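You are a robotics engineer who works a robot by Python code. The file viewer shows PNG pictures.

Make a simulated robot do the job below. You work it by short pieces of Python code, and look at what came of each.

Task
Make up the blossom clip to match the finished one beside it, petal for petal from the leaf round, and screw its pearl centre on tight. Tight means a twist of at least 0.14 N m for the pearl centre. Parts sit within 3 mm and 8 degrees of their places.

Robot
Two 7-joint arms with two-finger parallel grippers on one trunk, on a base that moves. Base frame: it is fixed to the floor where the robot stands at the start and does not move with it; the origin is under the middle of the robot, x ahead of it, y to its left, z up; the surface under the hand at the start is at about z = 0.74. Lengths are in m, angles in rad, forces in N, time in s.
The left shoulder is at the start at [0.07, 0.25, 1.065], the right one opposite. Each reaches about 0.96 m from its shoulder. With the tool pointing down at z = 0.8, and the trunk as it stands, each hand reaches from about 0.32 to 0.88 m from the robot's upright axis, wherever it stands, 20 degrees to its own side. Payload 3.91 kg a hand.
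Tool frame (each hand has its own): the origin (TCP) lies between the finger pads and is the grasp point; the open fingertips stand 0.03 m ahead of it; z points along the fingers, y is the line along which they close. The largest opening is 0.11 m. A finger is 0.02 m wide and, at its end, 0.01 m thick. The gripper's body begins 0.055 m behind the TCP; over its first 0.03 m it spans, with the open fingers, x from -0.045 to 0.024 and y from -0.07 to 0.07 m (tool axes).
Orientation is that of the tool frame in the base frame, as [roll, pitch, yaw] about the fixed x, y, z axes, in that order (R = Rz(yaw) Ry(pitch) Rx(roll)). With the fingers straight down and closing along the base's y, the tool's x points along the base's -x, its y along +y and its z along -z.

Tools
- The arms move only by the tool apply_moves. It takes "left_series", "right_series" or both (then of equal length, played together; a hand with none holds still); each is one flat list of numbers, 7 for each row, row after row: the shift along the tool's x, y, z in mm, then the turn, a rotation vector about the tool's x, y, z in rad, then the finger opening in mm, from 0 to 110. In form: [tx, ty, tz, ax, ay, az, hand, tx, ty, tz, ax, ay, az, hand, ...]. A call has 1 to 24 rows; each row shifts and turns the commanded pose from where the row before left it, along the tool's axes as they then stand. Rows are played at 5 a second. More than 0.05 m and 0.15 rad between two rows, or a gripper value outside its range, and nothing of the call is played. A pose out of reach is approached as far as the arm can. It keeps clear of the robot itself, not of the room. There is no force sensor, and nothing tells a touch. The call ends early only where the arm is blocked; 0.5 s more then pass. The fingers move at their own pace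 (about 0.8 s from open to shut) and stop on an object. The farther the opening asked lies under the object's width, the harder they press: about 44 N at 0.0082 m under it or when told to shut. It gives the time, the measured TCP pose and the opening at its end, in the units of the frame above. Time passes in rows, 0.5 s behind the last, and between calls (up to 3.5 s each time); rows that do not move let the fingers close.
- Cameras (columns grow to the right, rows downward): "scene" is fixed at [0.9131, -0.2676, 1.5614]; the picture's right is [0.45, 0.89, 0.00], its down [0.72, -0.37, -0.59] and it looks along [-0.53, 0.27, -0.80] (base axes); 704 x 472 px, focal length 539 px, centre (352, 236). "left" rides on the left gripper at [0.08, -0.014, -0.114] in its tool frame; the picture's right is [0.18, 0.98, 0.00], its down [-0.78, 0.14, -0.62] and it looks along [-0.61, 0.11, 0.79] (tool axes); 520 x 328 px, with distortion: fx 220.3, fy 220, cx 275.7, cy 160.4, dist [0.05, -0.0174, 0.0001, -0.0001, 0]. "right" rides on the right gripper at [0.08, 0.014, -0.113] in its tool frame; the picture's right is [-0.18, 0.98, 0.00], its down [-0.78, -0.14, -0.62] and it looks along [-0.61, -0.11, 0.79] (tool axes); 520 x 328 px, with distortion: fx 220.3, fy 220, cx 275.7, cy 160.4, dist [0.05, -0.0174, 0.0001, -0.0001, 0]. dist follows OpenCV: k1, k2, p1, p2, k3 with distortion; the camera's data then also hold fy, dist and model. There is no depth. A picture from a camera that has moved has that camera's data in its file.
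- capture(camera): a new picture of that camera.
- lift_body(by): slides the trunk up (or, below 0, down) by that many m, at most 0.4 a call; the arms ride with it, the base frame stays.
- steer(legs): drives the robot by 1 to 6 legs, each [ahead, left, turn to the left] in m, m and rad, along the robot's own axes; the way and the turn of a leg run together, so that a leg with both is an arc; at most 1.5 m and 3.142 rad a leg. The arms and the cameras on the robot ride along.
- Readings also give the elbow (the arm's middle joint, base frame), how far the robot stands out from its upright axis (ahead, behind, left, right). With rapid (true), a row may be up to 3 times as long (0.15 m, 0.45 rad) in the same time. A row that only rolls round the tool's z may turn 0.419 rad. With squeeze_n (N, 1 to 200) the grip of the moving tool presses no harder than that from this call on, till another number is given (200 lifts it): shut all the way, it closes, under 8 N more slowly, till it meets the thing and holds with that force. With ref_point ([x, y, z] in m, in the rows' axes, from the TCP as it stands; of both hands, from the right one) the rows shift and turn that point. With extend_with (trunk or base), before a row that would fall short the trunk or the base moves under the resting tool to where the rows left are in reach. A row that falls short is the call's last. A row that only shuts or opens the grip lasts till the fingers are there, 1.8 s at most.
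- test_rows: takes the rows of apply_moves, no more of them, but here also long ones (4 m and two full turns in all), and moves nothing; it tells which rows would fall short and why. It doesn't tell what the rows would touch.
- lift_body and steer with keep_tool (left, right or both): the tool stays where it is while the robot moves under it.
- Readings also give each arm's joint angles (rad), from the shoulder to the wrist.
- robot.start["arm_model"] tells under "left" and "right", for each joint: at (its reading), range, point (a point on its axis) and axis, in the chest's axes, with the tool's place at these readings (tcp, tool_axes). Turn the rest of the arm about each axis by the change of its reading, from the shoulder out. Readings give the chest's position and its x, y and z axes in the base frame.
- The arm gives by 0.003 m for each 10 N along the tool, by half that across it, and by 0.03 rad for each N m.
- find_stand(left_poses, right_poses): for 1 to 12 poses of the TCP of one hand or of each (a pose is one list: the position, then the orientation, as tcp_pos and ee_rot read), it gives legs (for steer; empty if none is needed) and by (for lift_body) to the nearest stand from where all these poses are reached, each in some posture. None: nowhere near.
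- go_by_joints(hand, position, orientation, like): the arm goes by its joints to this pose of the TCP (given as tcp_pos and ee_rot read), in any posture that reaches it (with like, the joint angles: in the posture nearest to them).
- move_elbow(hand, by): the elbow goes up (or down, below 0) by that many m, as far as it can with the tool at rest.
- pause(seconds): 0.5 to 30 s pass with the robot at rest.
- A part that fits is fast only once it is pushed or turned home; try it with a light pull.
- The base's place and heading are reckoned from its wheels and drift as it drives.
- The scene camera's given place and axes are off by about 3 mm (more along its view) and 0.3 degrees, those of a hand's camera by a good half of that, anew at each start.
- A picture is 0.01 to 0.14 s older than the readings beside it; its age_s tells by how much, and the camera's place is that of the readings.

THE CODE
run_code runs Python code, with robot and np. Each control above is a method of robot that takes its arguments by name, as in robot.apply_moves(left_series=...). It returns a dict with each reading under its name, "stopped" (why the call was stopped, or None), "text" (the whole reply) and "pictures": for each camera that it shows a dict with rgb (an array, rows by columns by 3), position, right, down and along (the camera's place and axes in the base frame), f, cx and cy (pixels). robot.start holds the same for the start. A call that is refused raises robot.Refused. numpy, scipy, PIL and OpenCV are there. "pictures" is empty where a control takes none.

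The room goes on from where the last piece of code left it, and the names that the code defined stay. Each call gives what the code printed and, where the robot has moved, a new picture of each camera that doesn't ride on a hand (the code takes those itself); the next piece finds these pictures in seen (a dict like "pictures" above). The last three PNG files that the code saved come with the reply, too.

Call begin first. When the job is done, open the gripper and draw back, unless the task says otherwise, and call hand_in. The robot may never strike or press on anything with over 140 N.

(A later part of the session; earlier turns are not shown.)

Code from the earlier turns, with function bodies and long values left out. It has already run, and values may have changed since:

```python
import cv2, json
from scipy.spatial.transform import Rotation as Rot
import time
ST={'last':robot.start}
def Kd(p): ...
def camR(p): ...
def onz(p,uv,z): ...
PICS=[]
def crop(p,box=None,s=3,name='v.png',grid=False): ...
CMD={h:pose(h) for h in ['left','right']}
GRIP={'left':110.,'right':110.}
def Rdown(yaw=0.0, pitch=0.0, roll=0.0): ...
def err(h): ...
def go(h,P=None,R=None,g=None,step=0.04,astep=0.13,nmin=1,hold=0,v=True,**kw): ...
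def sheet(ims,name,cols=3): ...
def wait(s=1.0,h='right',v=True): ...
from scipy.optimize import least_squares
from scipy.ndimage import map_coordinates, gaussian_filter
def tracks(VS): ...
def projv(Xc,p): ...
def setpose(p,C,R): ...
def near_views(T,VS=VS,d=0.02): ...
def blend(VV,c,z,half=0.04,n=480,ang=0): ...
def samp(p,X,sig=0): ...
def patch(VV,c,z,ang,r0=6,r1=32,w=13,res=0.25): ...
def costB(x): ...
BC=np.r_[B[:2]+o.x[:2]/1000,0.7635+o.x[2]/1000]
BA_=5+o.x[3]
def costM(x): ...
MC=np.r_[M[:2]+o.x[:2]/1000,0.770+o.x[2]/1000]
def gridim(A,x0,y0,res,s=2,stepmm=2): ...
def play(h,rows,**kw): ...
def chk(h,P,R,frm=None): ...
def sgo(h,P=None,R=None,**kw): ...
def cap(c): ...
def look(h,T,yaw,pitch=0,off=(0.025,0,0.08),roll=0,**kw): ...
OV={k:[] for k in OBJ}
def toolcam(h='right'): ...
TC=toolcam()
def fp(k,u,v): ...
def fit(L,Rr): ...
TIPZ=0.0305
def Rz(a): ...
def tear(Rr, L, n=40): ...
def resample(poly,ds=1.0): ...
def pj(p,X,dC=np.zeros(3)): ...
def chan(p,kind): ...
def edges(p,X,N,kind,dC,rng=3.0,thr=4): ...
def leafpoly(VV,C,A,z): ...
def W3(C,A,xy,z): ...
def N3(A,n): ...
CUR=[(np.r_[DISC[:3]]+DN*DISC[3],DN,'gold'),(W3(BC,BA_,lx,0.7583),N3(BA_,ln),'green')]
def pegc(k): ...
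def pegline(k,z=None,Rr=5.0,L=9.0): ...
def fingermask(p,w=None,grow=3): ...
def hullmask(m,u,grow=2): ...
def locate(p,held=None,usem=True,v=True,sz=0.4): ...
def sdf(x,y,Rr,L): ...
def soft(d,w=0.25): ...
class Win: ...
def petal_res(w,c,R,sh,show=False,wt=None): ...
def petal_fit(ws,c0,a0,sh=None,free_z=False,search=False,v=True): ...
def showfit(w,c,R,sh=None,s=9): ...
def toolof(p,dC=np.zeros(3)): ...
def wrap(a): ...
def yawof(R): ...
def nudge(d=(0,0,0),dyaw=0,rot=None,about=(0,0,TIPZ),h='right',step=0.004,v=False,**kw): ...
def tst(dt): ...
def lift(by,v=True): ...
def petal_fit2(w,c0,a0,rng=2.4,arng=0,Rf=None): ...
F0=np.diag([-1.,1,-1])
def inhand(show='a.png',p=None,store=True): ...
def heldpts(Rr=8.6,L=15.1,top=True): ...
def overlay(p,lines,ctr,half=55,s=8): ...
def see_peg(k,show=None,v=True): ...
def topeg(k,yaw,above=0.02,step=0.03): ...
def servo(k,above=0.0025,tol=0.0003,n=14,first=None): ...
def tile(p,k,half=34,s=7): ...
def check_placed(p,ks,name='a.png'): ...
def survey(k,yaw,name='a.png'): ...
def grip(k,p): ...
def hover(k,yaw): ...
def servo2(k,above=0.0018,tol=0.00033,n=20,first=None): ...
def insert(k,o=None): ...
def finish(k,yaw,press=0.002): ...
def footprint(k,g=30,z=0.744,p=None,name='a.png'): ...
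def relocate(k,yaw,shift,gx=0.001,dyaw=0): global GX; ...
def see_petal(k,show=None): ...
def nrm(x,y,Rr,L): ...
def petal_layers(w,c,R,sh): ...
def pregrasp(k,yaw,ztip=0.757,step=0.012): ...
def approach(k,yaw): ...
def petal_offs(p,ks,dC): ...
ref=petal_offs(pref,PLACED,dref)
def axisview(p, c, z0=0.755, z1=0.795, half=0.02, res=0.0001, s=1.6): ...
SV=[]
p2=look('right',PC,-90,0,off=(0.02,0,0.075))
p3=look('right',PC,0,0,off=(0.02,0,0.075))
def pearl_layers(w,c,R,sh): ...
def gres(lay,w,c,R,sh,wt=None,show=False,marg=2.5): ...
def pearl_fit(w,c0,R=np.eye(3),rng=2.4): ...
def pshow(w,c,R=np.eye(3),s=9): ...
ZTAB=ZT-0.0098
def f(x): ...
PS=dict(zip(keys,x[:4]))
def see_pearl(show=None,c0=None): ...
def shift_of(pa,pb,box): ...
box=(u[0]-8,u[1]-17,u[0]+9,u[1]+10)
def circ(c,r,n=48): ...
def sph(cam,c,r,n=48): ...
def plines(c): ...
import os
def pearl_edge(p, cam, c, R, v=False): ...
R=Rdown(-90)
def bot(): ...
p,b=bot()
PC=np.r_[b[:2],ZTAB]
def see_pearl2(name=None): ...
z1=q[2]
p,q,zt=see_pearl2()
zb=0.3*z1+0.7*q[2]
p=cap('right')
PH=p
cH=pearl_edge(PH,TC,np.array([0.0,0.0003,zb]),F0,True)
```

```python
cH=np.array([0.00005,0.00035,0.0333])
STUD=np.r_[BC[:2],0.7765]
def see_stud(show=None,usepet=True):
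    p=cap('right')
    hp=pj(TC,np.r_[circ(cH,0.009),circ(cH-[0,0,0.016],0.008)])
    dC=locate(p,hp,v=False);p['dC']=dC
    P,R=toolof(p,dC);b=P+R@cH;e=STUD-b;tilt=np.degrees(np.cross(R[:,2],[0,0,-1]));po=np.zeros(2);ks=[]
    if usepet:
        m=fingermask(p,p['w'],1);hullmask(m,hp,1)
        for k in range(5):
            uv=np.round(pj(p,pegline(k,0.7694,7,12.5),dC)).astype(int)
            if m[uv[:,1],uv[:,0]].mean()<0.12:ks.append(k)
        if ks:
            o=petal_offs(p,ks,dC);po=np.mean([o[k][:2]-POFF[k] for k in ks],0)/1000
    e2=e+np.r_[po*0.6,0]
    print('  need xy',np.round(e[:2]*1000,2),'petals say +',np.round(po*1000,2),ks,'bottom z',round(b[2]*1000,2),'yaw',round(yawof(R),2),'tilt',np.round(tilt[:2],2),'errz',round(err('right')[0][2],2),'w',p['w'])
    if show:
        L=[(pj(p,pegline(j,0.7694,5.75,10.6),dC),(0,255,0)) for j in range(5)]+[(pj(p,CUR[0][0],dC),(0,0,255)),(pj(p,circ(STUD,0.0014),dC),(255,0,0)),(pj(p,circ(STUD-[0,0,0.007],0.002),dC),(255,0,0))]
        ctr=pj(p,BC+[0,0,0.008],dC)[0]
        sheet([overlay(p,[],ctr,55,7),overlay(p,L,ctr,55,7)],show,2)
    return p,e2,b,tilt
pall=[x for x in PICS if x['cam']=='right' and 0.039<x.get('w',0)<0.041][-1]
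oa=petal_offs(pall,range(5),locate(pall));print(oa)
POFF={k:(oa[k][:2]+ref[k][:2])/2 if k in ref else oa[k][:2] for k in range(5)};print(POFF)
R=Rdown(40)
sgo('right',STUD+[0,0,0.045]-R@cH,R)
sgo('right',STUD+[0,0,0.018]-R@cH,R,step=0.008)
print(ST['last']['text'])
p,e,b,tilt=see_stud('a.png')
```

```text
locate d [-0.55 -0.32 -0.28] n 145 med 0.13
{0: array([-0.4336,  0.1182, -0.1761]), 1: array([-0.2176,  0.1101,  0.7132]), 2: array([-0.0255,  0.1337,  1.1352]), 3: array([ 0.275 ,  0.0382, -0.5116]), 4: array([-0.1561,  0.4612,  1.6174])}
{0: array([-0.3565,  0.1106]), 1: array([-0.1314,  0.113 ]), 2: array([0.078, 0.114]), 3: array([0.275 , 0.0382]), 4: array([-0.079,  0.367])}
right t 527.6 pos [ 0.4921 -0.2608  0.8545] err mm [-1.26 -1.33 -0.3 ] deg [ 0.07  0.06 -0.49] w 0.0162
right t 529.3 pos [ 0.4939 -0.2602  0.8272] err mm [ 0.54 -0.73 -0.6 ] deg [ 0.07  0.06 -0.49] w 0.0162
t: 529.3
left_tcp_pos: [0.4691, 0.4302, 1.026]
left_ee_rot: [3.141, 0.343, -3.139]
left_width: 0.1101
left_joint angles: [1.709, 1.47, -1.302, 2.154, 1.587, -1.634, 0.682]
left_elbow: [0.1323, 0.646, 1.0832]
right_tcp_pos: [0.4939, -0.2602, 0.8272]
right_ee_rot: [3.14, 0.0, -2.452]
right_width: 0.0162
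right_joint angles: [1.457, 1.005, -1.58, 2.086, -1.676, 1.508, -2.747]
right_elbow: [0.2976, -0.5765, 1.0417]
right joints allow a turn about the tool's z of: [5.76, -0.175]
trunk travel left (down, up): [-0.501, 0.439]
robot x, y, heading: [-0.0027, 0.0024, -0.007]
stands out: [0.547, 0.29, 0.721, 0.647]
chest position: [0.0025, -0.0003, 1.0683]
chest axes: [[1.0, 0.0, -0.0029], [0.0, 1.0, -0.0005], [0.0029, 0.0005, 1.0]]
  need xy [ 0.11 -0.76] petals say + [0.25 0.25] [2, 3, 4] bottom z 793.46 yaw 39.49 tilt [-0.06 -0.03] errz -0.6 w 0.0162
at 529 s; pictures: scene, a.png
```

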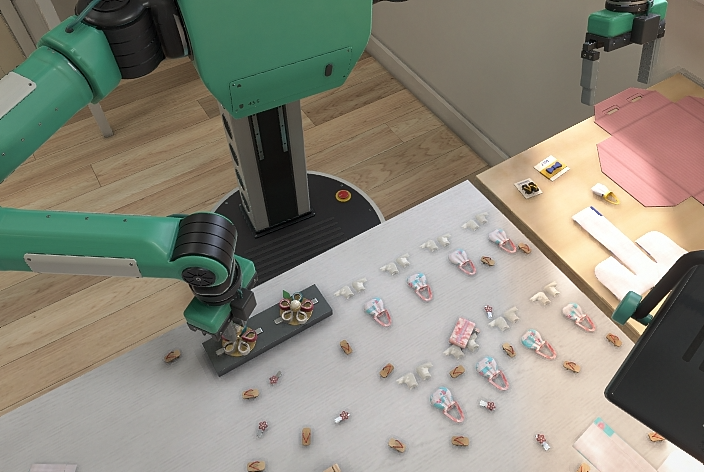

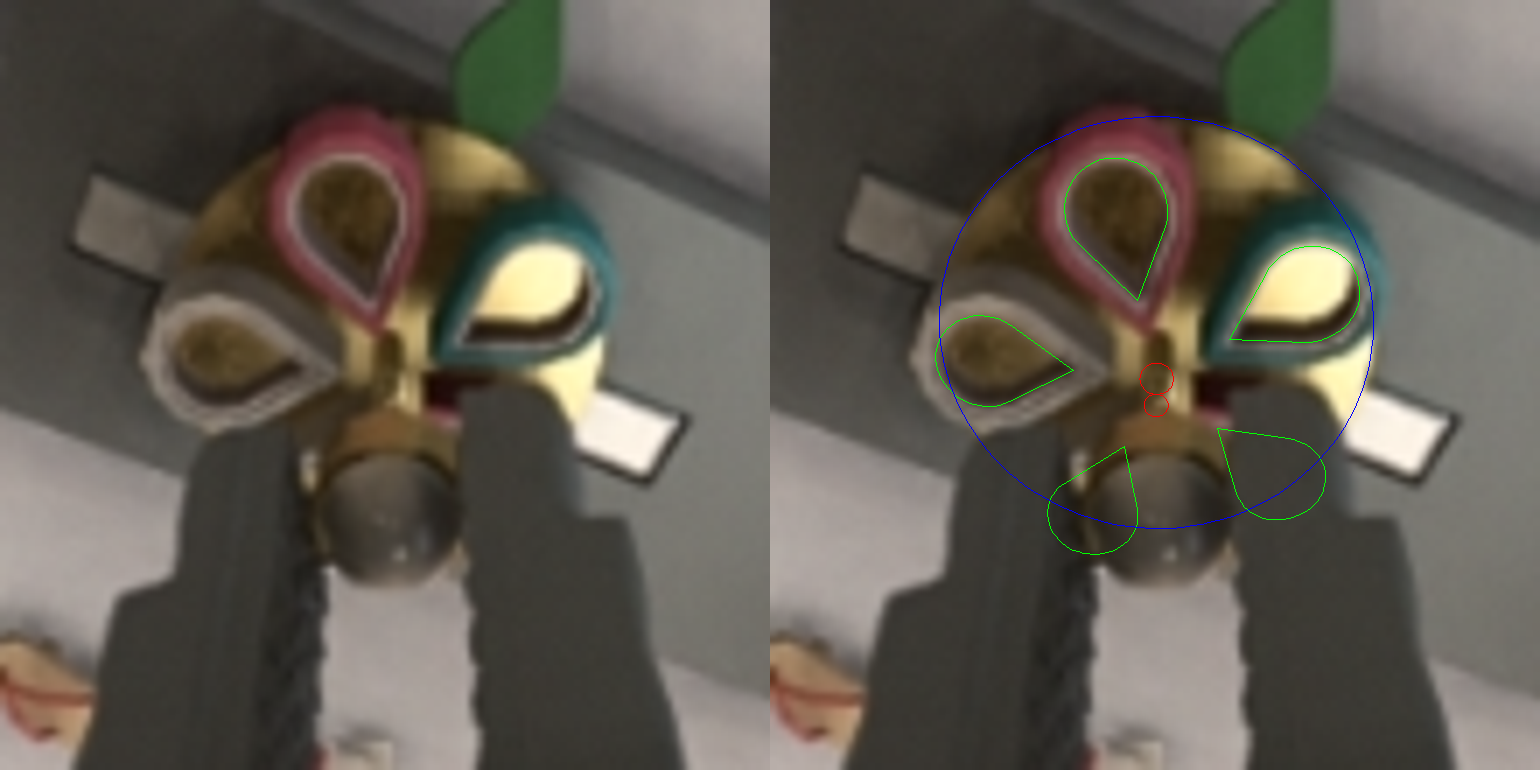

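```python
nudge(np.r_[e[:2]*0.8,0.781-b[2]],about=cH,step=0.003);wait(0.5,v=False)
p,e,b,tilt=see_stud()
for i in range(14):
    if np.linalg.norm(e[:2])<0.00033 and b[2]<0.7805:break
    nudge(np.r_[e[:2]*0.5,(0.779-b[2])*0.5 if abs(0.779-b[2])>0.001 else 0],about=cH,step=0.002);wait(0.7,v=False)
    p,e,b,tilt=see_stud()
else: raise RuntimeError('nc')
ubox=np.round(pj(TC,cH-[0,0,0.006])[0]).astype(int)
def ptile(p,s=7):return overlay(p,[(pj(TC,circ(cH,0.0085)),(0,255,0))],ubox-[0,4],32,s)
ims=[ptile(p)]
lift(0.7755-b[2]);p,e,b,tilt=see_stud();ims.append(ptile(p))
lift(-0.0015);p,e,b,tilt=see_stud();ims.append(ptile(p))
sheet(ims,'a.png')
```

```text
need xy [-0.07 -0.78] petals say + [0.1  0.18] [3] bottom z 782.59 yaw 39.49 tilt [-0.04 -0.11] errz 1.46 w 0.0162
  need xy [-0.5  -0.19] petals say + [0.22 0.2 ] [3] bottom z 781.18 yaw 39.54 tilt [-0.02 -0.13] errz 2.15 w 0.0162
  need xy [ 0.21 -0.2 ] petals say + [0.14 0.26] [3] bottom z 780.18 yaw 39.53 tilt [ 0.01 -0.12] errz 1.44 w 0.0162
lift -0.0046837617204354975 t 534.8 chest [0.0034, 0.0008, 1.0596] pos [ 0.4923 -0.2597  0.8099] err [-1.08  0.63  2.13] None
  need xy [-0.    0.31] petals say + [0.14 0.26] [3] bottom z 776.09 yaw 39.51 tilt [-0.03 -0.15] errz 2.13 w 0.0162
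lift -0.0015 t 535.4 chest [0.0035, 0.0008, 1.0596] pos [ 0.4924 -0.2619  0.807 ] err [-0.98 -1.57  0.73] None
  need xy [0.43 0.51] petals say + [0.25 0.24] [3] bottom z 774.01 yaw 39.51 tilt [-0.06 -0.05] errz 0.73 w 0.0162
at 535 s; pictures: scene, a.png
```

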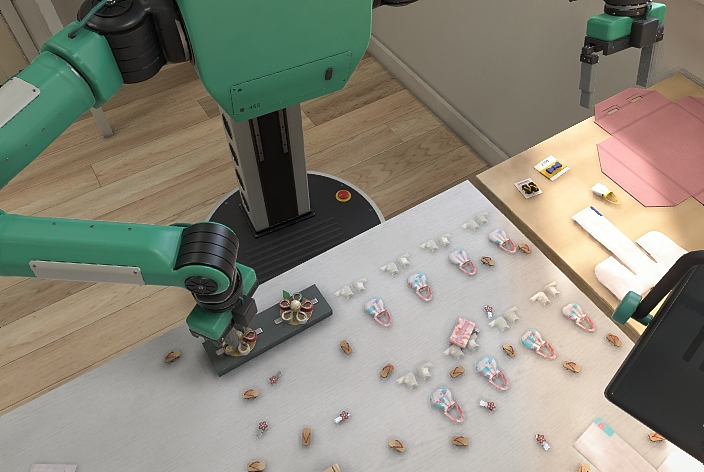

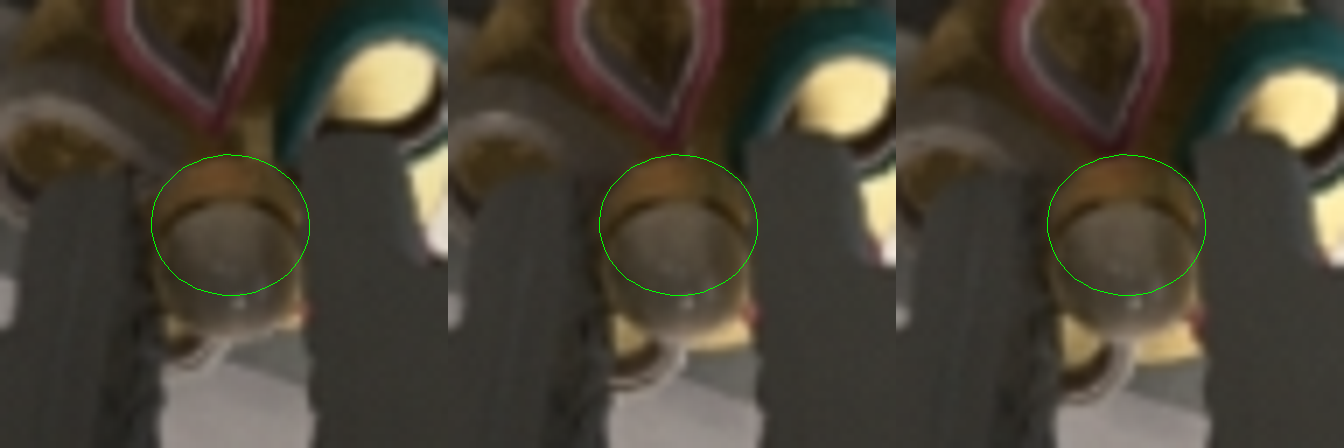

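```python
nudge(np.r_[e[:2]*0.7,0],about=cH,step=0.002);wait(0.7,v=False);p,e,b,tilt=see_stud()
ims=[ptile(p)]
for i in range(2):
    lift(-0.001,v=False);p,e,b,tilt=see_stud();ims.append(ptile(p))
sheet(ims,'a.png')
```

```text
need xy [0.4  0.44] petals say + [0.32 0.25] [3] bottom z 774.11 yaw 39.51 tilt [-0.06 -0.05] errz 0.73 w 0.0162
  need xy [0.28 0.86] petals say + [0.41 0.07] [3] bottom z 773.54 yaw 39.51 tilt [-0.06 -0.04] errz 1.23 w 0.0162
  need xy [0.4  0.71] petals say + [0.39 0.03] [3] bottom z 773.22 yaw 39.55 tilt [-0.01  0.02] errz 1.93 w 0.0162
at 538 s; pictures: scene, a.png
```

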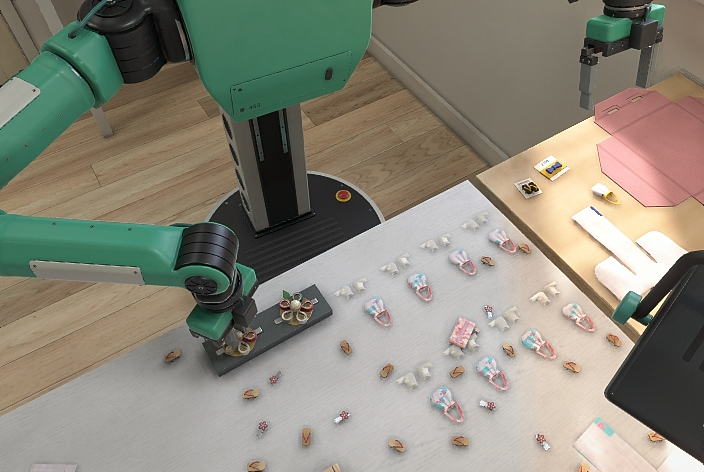

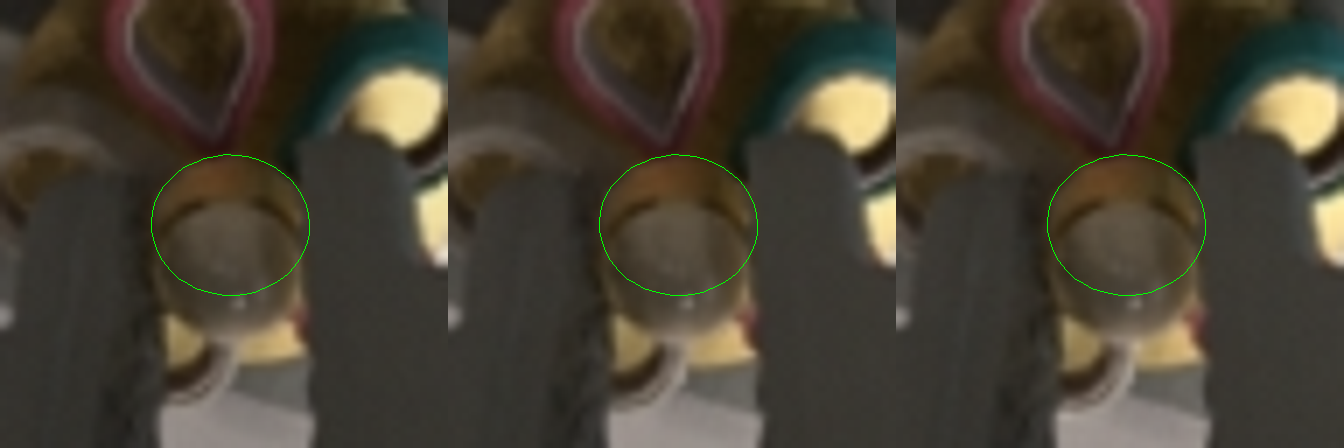

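```python
ims=[]
for i in range(2):
    nudge(np.r_[e[:2]*0.7,0],about=cH,step=0.002);wait(0.7,v=False);p,e,b,tilt=see_stud();ims.append(ptile(p));print(err('right')[0])
    if np.linalg.norm(e[:2])<0.0004:break
lift(-0.001,v=False);p,e,b,tilt=see_stud('b.png');ims.append(ptile(p))
sheet(ims,'a.png')
```

```text
need xy [0.5  0.53] petals say + [0.28 0.12] [3] bottom z 772.95 yaw 39.43 tilt [ 0.02 -0.03] errz 1.93 w 0.0162
[-3.6283 -1.1411  1.9272]
  need xy [0.49 0.52] petals say + [0.33 0.15] [3] bottom z 773.07 yaw 39.43 tilt [ 0.01 -0.03] errz 1.93 w 0.0162
[-4.0943 -1.4622  1.9272]
  need xy [0.55 0.48] petals say + [0.43 0.23] [3] bottom z 773.52 yaw 39.86 tilt [ 0.16 -0.16] errz 3.23 w 0.0162
at 541 s; pictures: scene, b.png, a.png
```

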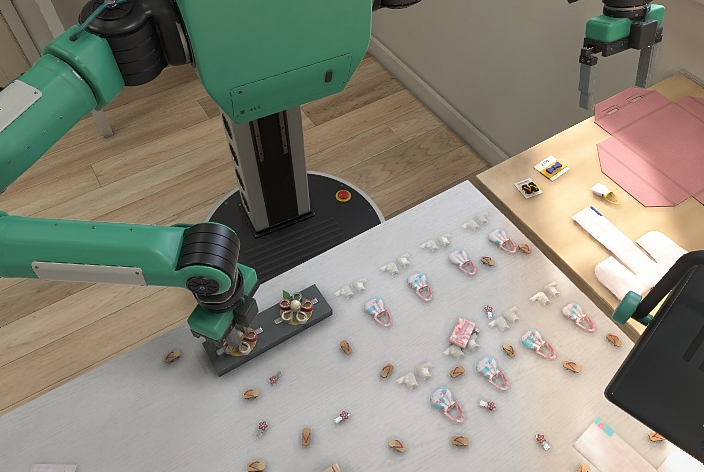

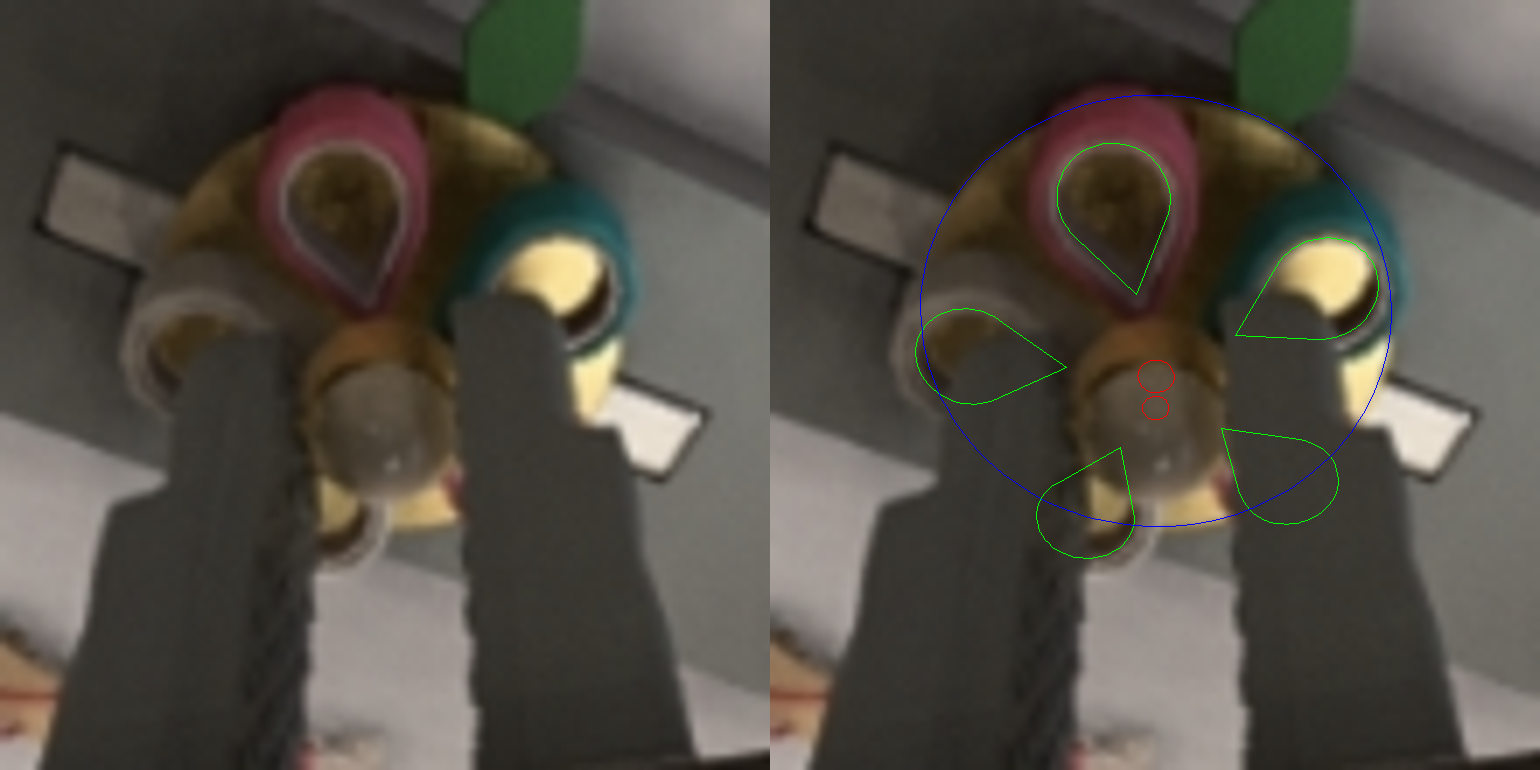

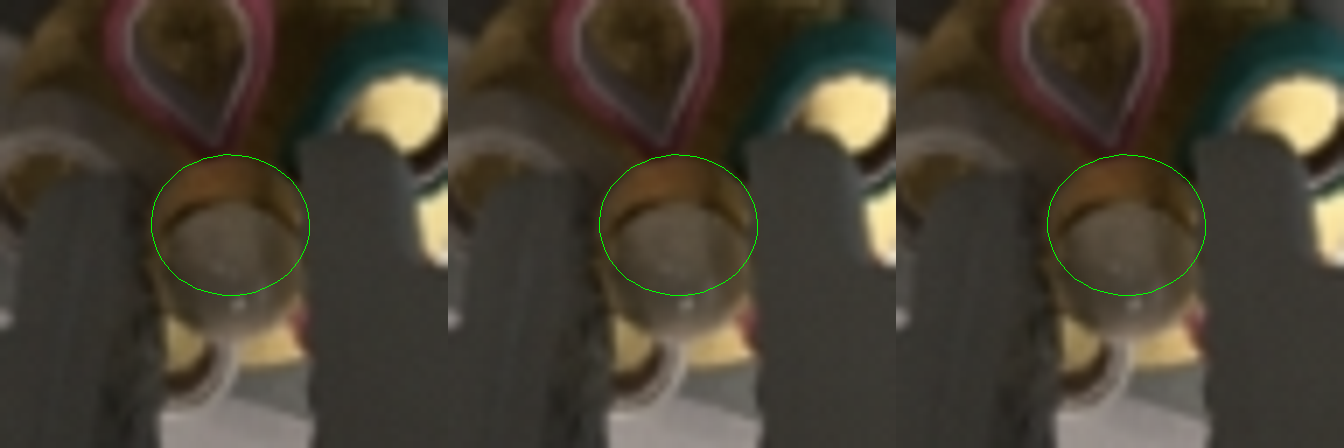

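```python
er=err('right')[0]/1000
nudge([er[0]+0.001,er[1]+0.0005,0],about=cH,step=0.002);wait(0.5)
p,e,b,tilt=see_stud()
def turn(deg,dz=0.0,per=8.0,ax=None):
    # clockwise seen from above is positive; roll about the upright axis through the pearl
    ax=np.array([0,0.0002,cH[2]]) if ax is None else ax
    P,R=CMD['right'];q=P+R@ax;n=int(np.ceil(abs(deg)/per));rows=[]
    for i in range(1,n+1):
        R2=Rz(-deg/n)@R;P2=q+[0,0,dz*i/n]-R2@ax
        rows.append(list(R.T@(P2-P)*1000)+list(Rot.from_matrix(R.T@R2).as_rotvec())+[GRIP['right']]);P,R=P2,R2
    CMD['right']=(P,R)
    return play('right',rows+[[0]*6+[GRIP['right']]])
ims=[ptile(p)];LOG=[]
for i in range(4):
    turn(40,per=6);p,e,b,tilt=see_stud(usepet=False);ims.append(ptile(p));print('     err',np.round(err('right')[0],2),np.round(err('right')[1],2))
sheet(ims,'a.png')
```

```text
wait t 542.0 pos [ 0.4925 -0.2604  0.8064] err [-1.5  -0.7   3.13] [-0.07 -0.06 -0.09] w 0.0162 chest [0.0027, 0.0007, 1.0564]
  need xy [0.72 0.26] petals say + [0.2  0.37] [3] bottom z 772.95 yaw 39.93 tilt [0.07 0.07] errz 3.13 w 0.0162
  need xy [0.75 0.15] petals say + [0. 0.] [] bottom z 772.59 yaw -0.06 tilt [ 0.31 -0.05] errz 3.03 w 0.0162
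     err [-2.37 -0.45  3.03] [-0.38  0.06 -0.03]
  need xy [ 0.43 -0.35] petals say + [0. 0.] [] bottom z 771.31 yaw -40.25 tilt [ 0.06 -0.33] errz 1.13 w 0.0162
     err [-2.04  0.4   1.13] [-0.13  0.26 -0.31]
  need xy [-0.02 -0.3 ] petals say + [0. 0.] [] bottom z 771.53 yaw -80.01 tilt [-0.09  0.14] errz 1.53 w 0.0162
     err [-1.77  0.08  1.53] [ 0.03 -0.15 -0.02]
  need xy [0.69 0.33] petals say + [0. 0.] [] bottom z 772.05 yaw -120.1 tilt [-0.29  0.12] errz 1.33 w 0.0162
     err [-0.8   0.45  1.33] [ 0.27 -0.11 -0.07]
at 549 s; pictures: scene, a.png
```

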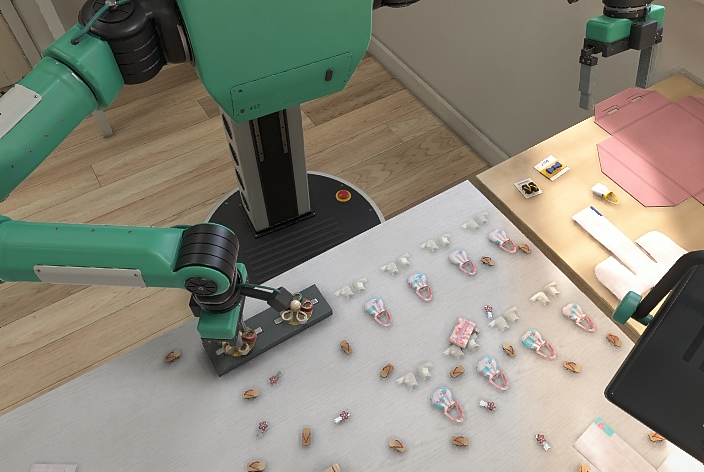

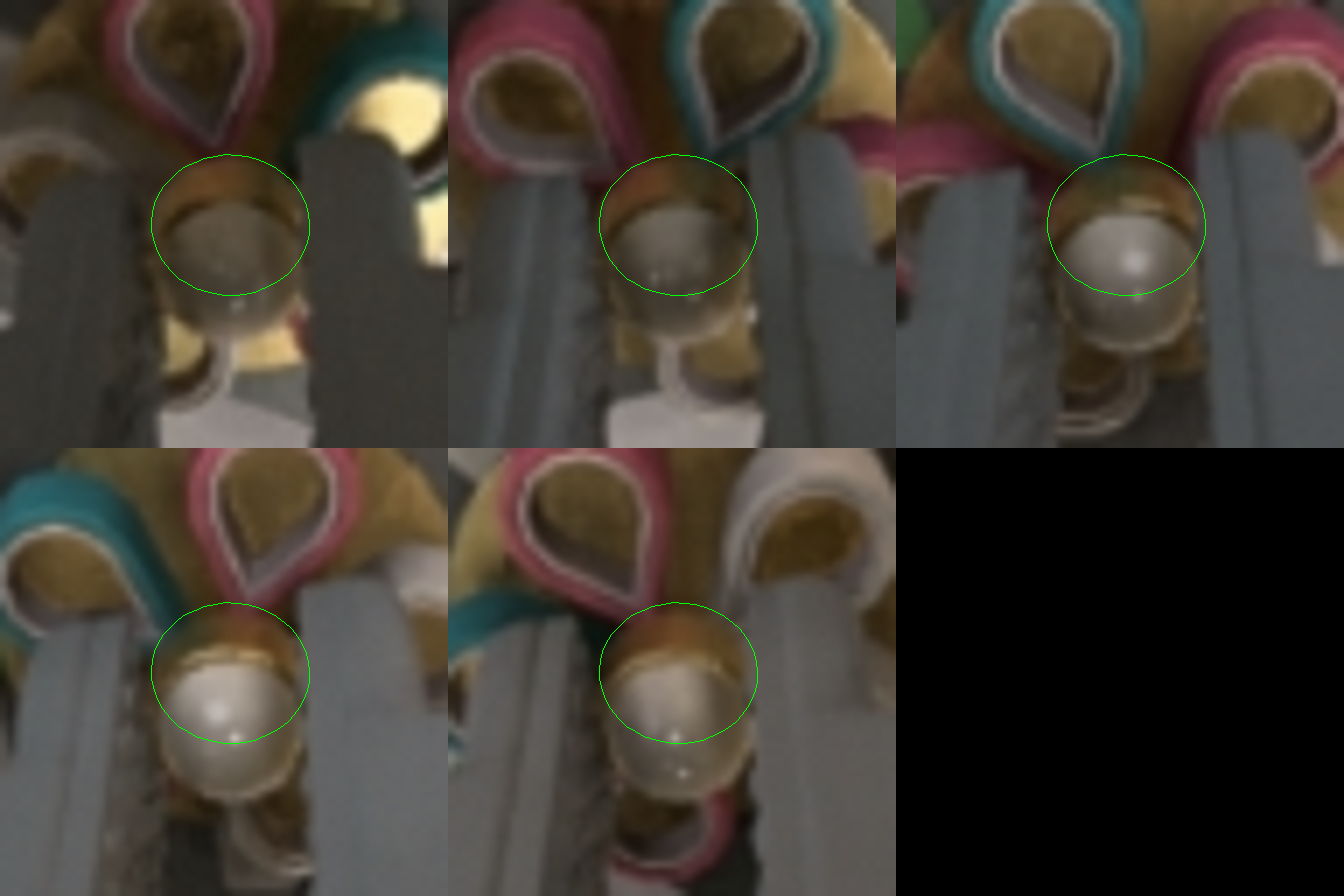

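```python
def pearl_z(p,dC,z0=0.772,C0=None):
    C0=BC if C0 is None else C0
    q=dict(p);setpose(q,p['position']+dC,camR(p))
    w=Win(p,q,np.r_[C0[:2],z0+0.008],23,w=p['w'])
    wt=gres(pearl_layers,w,np.r_[C0[:2],z0],np.eye(3),PS,show=True,marg=0.5)[1]
    zs=z0+np.arange(-0.005,0.0051,0.0002)
    cs=[np.sum(gres(pearl_layers,w,np.r_[C0[:2],z],np.eye(3),PS,wt)**2) for z in zs]
    return zs[int(np.argmin(cs))]
for x in PICS[-5:]:print(round(yawof(toolof(x)[1])),round(pearl_z(x,x['dC'])*1000,1))
go('right',hold=1,squeeze_n=12,v=False)
ims=[]
for i in range(4):
    turn(40,dz=-0.0002,per=6);p,e,b,tilt=see_stud(usepet=False);ims.append(ptile(p));print('     err',np.round(err('right')[0],2),np.round(err('right')[1],2),'pearl z',round(pearl_z(p,p['dC'])*1000,1))
sheet(ims,'a.png',2)
```

```text
40 769.6
0 767.0
-40 767.0
-80 767.0
-120 768.2
  need xy [0.26 0.7 ] petals say + [0. 0.] [] bottom z 771.72 yaw -160.13 tilt [-0.21  0.04] errz 1.43 w 0.0162
     err [-0.7   0.16  1.43] [ 0.18 -0.06 -0.18] pearl z 767.8
  need xy [-0.2   0.65] petals say + [0. 0.] [] bottom z 770.93 yaw 159.76 tilt [-0.14  0.12] errz 1.43 w 0.0162
     err [-0.64 -1.14  1.43] [ 0.17 -0.12 -0.23] pearl z 776.6
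  need xy [0.01 0.78] petals say + [0. 0.] [] bottom z 771.62 yaw 119.84 tilt [0.04 0.13] errz 2.33 w 0.0162
     err [-2.24 -1.35  2.33] [ 0.02 -0.16 -0.22] pearl z 767.0
  need xy [0.35 0.85] petals say + [0. 0.] [] bottom z 771.14 yaw 79.96 tilt [-0.12  0.01] errz 2.13 w 0.0162
     err [-2.07 -1.52  2.13] [ 0.11 -0.04 -0.04] pearl z 767.0
at 556 s; pictures: scene, a.png
```

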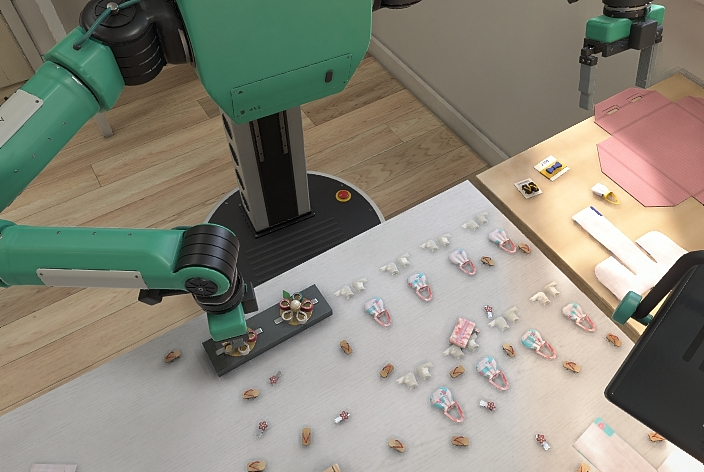

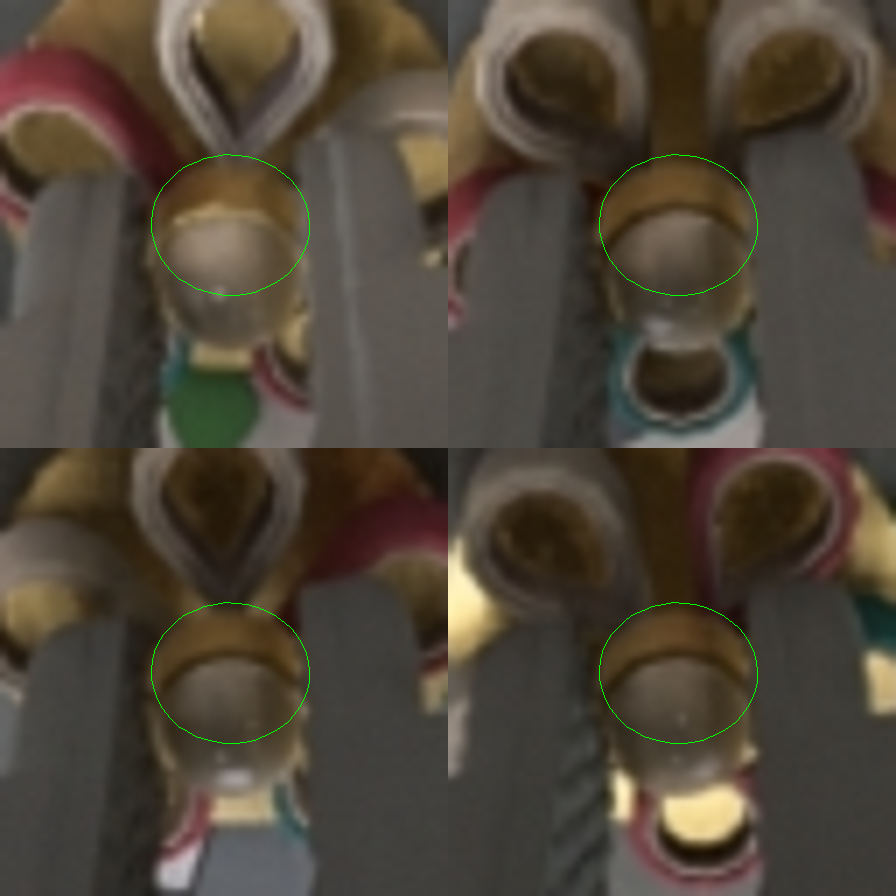

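```python
p0=p;ims=[ptile(p)]
for by in (0.0015,0.0015):
    lift(by,v=False);p,e,b,tilt=see_stud(usepet=False);ims.append(ptile(p));print(shift_of(p0,p,box))
lift(-0.002,v=False);p,e,b,tilt=see_stud(usepet=False);ims.append(ptile(p));print(shift_of(p0,p,box))
sheet(ims,'a.png',4)
```

```text
need xy [0.37 0.75] petals say + [0. 0.] [] bottom z 771.48 yaw 80.0 tilt [-0.08  0.04] errz 1.23 w 0.0162
[-0.0075 -0.0136]
  need xy [0.15 1.86] petals say + [0. 0.] [] bottom z 773.48 yaw 80.03 tilt [-0.13 -0.06] errz 1.53 w 0.0162
[-0.0175 -0.0483]
  need xy [0.42 1.38] petals say + [0. 0.] [] bottom z 772.57 yaw 80.04 tilt [-0.07  0.02] errz 2.43 w 0.0162
[-0.0409 -0.0151]
at 558 s; pictures: scene, a.png
```

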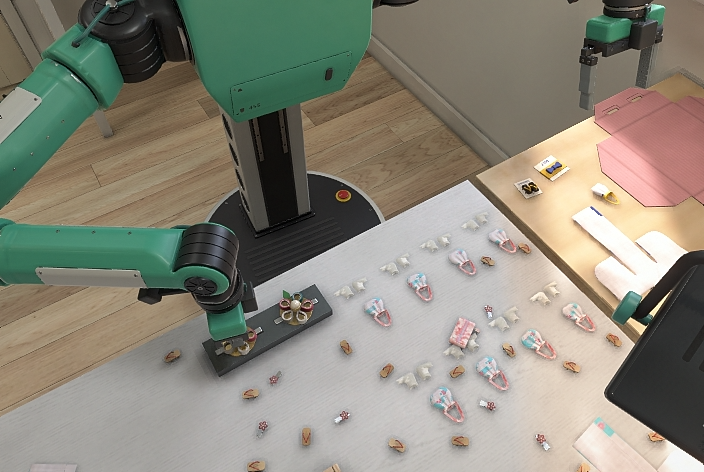

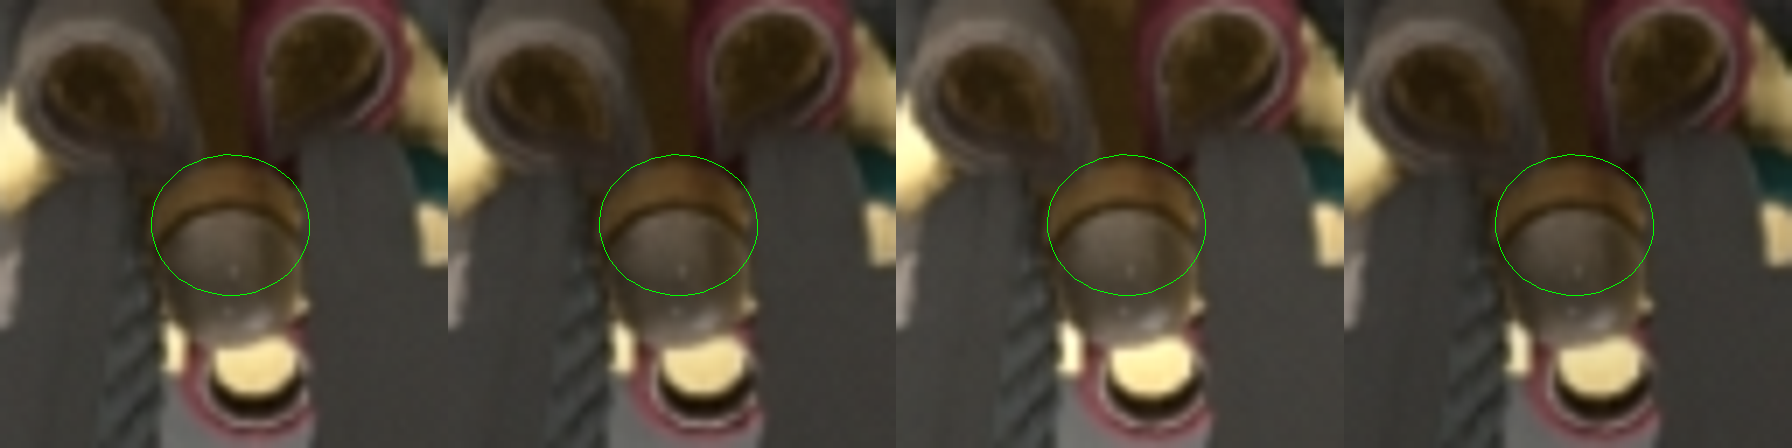

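```python
def relmotion(pa,pb,v=True):
    ga=cv2.cvtColor(pa['rgb'],cv2.COLOR_RGB2GRAY);gb=cv2.cvtColor(pb['rgb'],cv2.COLOR_RGB2GRAY)
    m=fingermask(pa,pa['w'],8)|fingermask(pb,pb['w'],8);hullmask(m,pj(TC,np.r_[circ(cH,0.009),circ(cH-[0,0,0.016],0.008)]),6)
    m[:6]=1;m[:,:6]=1;m[:,-6:]=1
    pts=cv2.goodFeaturesToTrack(ga,300,0.03,4,mask=((1-m)*255).astype(np.uint8))
    gb=np.clip(gb*(ga[m==0].mean()/gb[m==0].mean()),0,255).astype(np.uint8)
    p2,st,_=cv2.calcOpticalFlowPyrLK(ga,gb,pts,None,winSize=(9,9),maxLevel=2,criteria=(3,50,0.001))
    a=pts[st[:,0]==1,0];b=p2[st[:,0]==1,0]
    X=onz(pa,a,0.762);loc=(X-np.r_[(BC[:2]+MC[:2])/2,0])@Rz(BA_)
    onj=(abs(loc[:,0])<0.045)&(abs(loc[:,1])<0.108)
    X=np.where(onj[:,None],X,onz(pa,a,0.744));ok=X[:,0]>0.39;X=X[ok];b=b[ok];onj=onj[ok]
    P,R=toolof(pa);piv=P+R@cH
    def f(x):
        dR=Rot.from_rotvec(np.radians(x[3:])).as_matrix();C=piv+dR@(pa['position']-piv)+x[:3]/1000
        return (projv((X-C)@(dR@camR(pa)),pa)-b).ravel()
    o=least_squares(f,np.zeros(6),loss='cauchy',f_scale=0.1)
    if v:print('  moved mm',np.round(o.x[:3],2),'deg',np.round(o.x[3:],2),'n',len(X),'med',np.round(np.median(abs(o.fun)),3))
    return o.x
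for x in PICS[-3:]:relmotion(PICS[-4],x)
crop(PICS[-1],None,2,'a.png')
```

```text
moved mm [-0.22 -0.24  0.93] deg [ 0.28 -0.14 -0.13] n 77 med 0.11
  moved mm [-0.3  -0.95  2.56] deg [ 0.58 -0.41 -0.01] n 77 med 0.21
  moved mm [-0.27 -0.41  1.37] deg [ 0.21 -0.17 -0.1 ] n 77 med 0.12
at 558 s; pictures: a.png
```

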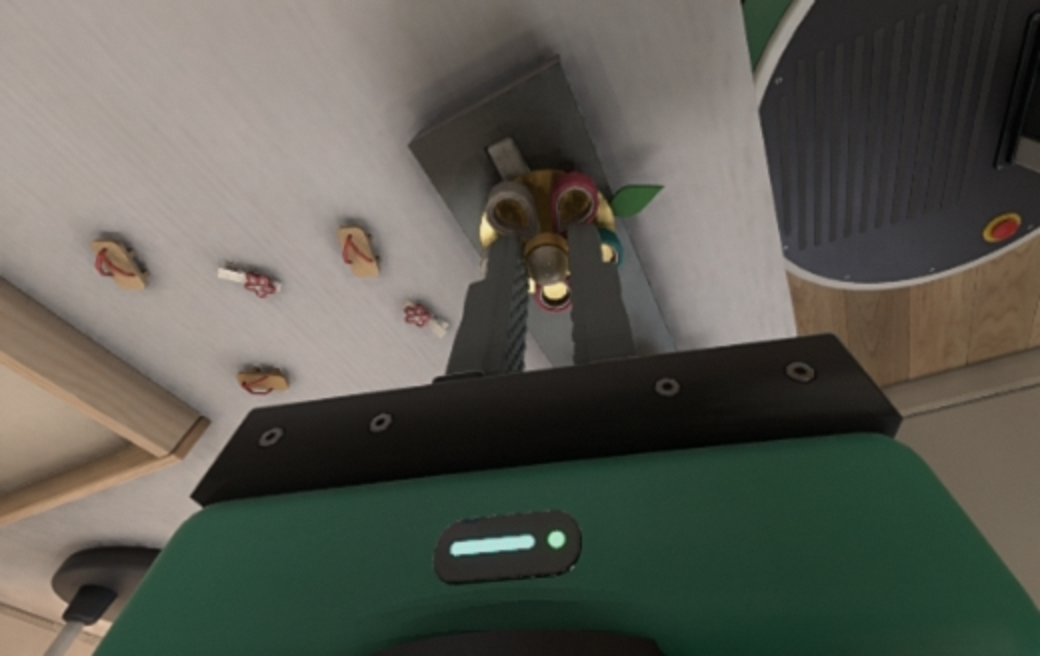

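```python
pA,pB=PICS[-4],PICS[-2]
lift(-0.0018,v=False);p,e,b,tilt=see_stud(usepet=False);relmotion(pA,p)
def boxshift(pa,pb,bx):
    a=gaussian_filter(pa['rgb'].astype(float).mean(-1),0.6);b=gaussian_filter(pb['rgb'].astype(float).mean(-1),0.6)
    yy,xx=np.mgrid[bx[1]:bx[3],bx[0]:bx[2]];A=a[yy,xx];A=(A-A.mean())/A.std()
    def f(s):
        v=map_coordinates(b,[yy+s[1]-10,xx+s[0]-10],order=3);return ((v-v.mean())/v.std()-A).ravel()
    return np.round(least_squares(f,[10.,10.],diff_step=0.005).x-10,2)
for n,bx in dict(leaf=(306,86,338,114),petal=(277,84,300,110),jigcorner=(200,62,220,85),sandal=(162,108,196,144)).items():
    print(n,boxshift(pA,pB,bx),boxshift(pA,p,bx))
sheet([crop(x,(195,20,345,170),4,None) for x in (pA,pB,p)],'a.png')
```

```text
need xy [0.34 0.64] petals say + [0. 0.] [] bottom z 770.88 yaw 80.09 tilt [-0.09  0.03] errz 2.43 w 0.0162
  moved mm [-0.04 -0.09  0.02] deg [ 0.05  0.02 -0.12] n 77 med 0.062
leaf [-0.07 -0.03] [ 0.01 -0.27]
petal [-0.11 -0.06] [-0.03  0.02]
jigcorner [ 1.34 -1.02] [-0.05  0.27]
sandal [ 1.64 -1.39] [0.11 0.29]
at 559 s; pictures: scene, a.png
```

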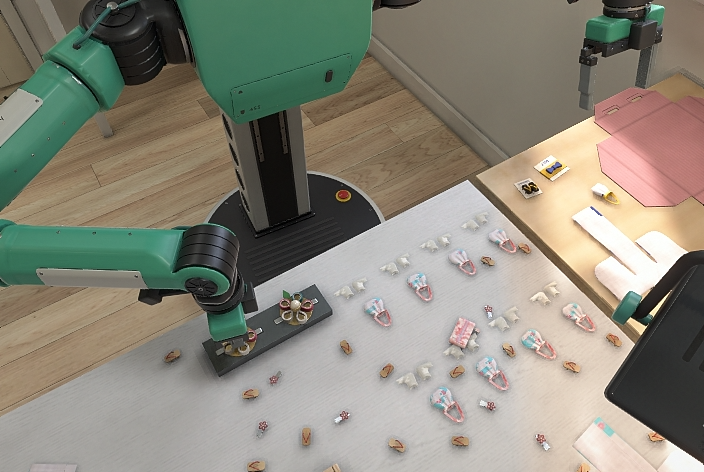

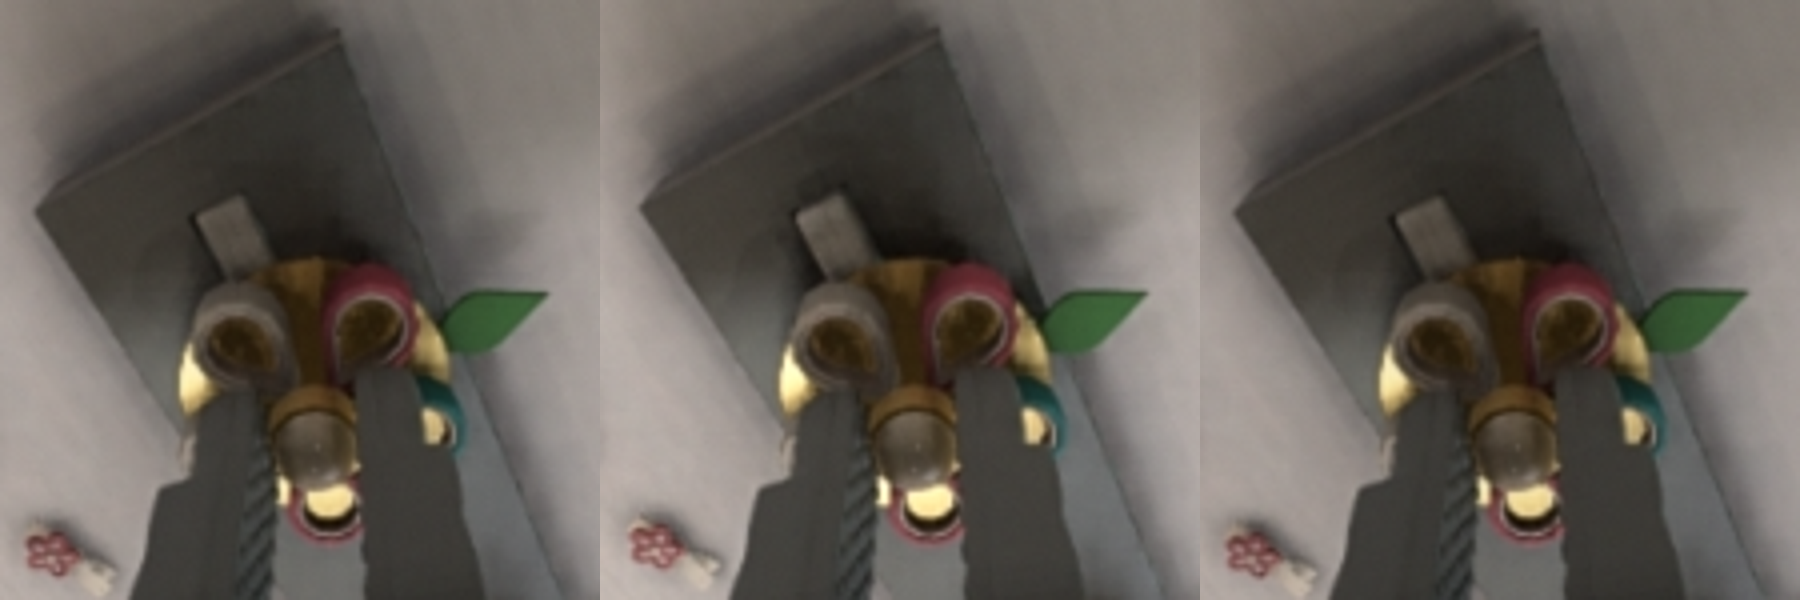

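```python
go('right',g=28,hold=2)
lift(0.010)
nudge([0,0,0.03],step=0.008)
def sideview():
    sgo('right',[0.49,-0.26,0.86],Rdown(-130),g=70);sgo('right',[0.49,-0.26,0.86],Rdown(0))
    p=look('right',np.r_[BC[:2],0.772],0,-42,off=(0.033,0,0.06),g=70)
    dC=locate(p);q=dict(p);setpose(q,p['position']+dC,camR(p));p['q']=q
    return p
s1=sideview()
sheet([axisview(s1['q'],BC),axisview(SV[1]['q'],MC)],'a.png',2)
```

```text
right t 559.8 pos [ 0.491  -0.2609  0.8025] err mm [-3.07 -1.32  0.83] deg [ 0.02  0.09 -0.04] w 0.0282
lift 0.01 t 560.7 chest [0.0032, 0.0013, 1.065] pos [ 0.4908 -0.2623  0.8126] err [-3.27 -2.72  0.93] None
right t 569.3 pos [ 0.4873 -0.2614  0.8612] err mm [-2.7 -1.4  1.2] deg [-0.11  0.14  0.19] w 0.0703
right t 575.7 pos [ 0.4886 -0.261   0.8635] err mm [-1.4 -1.   3.5] deg [-0.15  0.23  0.03] w 0.0703
right t 578.0 pos [ 0.4756 -0.2594  0.8397] err mm [-1.87 -0.17  1.03] deg [-0.03 -0.11 -0.23] w 0.0703
  locate d [ 0.51 -0.15  0.07] n 69 med 0.14
at 579 s; pictures: scene, a.png
```

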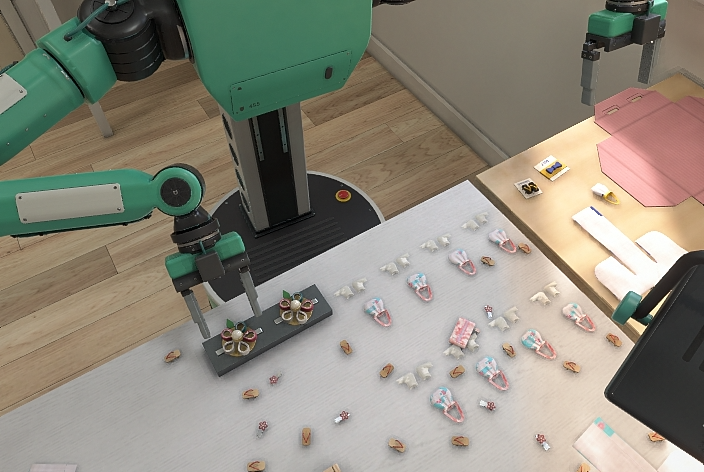

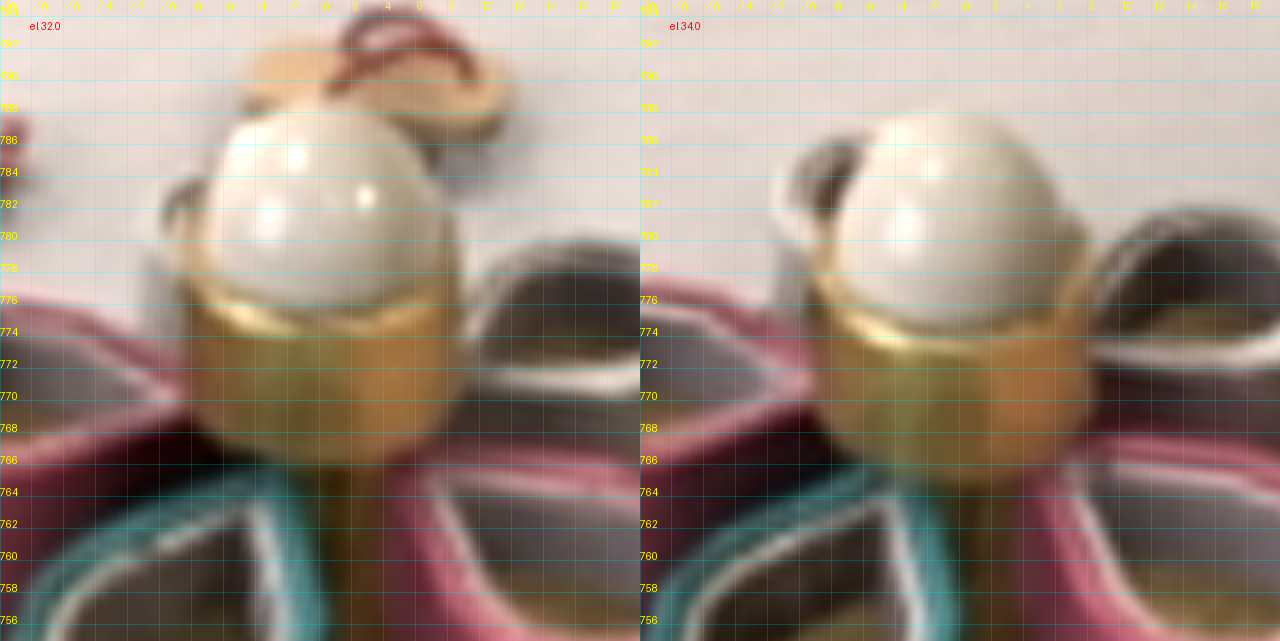

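```python
def regrip(yaw,ztip,sq=12):
    R=Rdown(yaw)
    sgo('right',np.r_[BC[:2],0.80]-R@[0,0.0003,TIPZ],R,g=28)
    def look_():
        p=cap('right');hp=pj(p,np.r_[circ(np.r_[BC[:2],0.77],0.009),circ(np.r_[BC[:2],0.788],0.008)])
        dC=locate(p,hp,v=False);p['dC']=dC;P,R=toolof(p,dC);t=P+R@[0,0.0003,TIPZ];d=np.r_[BC[:2],ztip]-t
        print('  need',np.round(d*1000,2),'yaw',round(yawof(R),1));return p,d,np.degrees(np.cross(R[:,2],[0,0,-1]))
    p,d,tilt=look_();nudge(d*[0.8,0.8,1]+[0,0,0.012],rot=tilt*0.5,step=0.004)
    p,d,tilt=look_();assert np.linalg.norm(d[:2])<0.003
    nudge(d*[0.6,0.6,1]+[0,0,0.001],step=0.003);wait(0.5,v=False)
    for i in range(10):
        p,d,tilt=look_()
        if np.linalg.norm(d[:2])<0.00045 and abs(d[2])<0.0007:break
        nudge(d*0.5,step=0.001);wait(0.6,v=False)
    go('right',g=0,hold=4,squeeze_n=7,v=False);wait(0.5)
    go('right',hold=2,squeeze_n=sq)
    return cap('right')
p=regrip(44,0.7742)
ptile(p,10).save('a.png')
```

```text
right t 581.6 pos [ 0.4922 -0.2624  0.8319] err mm [-1.11 -2.95  1.4 ] deg [-0.14  0.1   0.15] w 0.0282
  need [  0.73   0.79 -27.85] yaw 44.1
  need [  0.32  -0.33 -11.53] yaw 44.1
  need [-0.7  -0.14 -0.76] yaw 44.0
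  need [-0.25 -0.17  0.12] yaw 44.0
  wait t 588.7 pos [ 0.4928 -0.2603  0.8044] err [-0.91 -1.15  0.66] [0.03 0.02 0.04] w 0.0169 chest [0.0039, 0.0009, 1.0673]
right t 589.3 pos [ 0.4929 -0.26    0.8046] err mm [-0.81 -0.85  0.86] deg [-0.01  0.06  0.04] w 0.0167
at 589 s; pictures: scene, a.png
```

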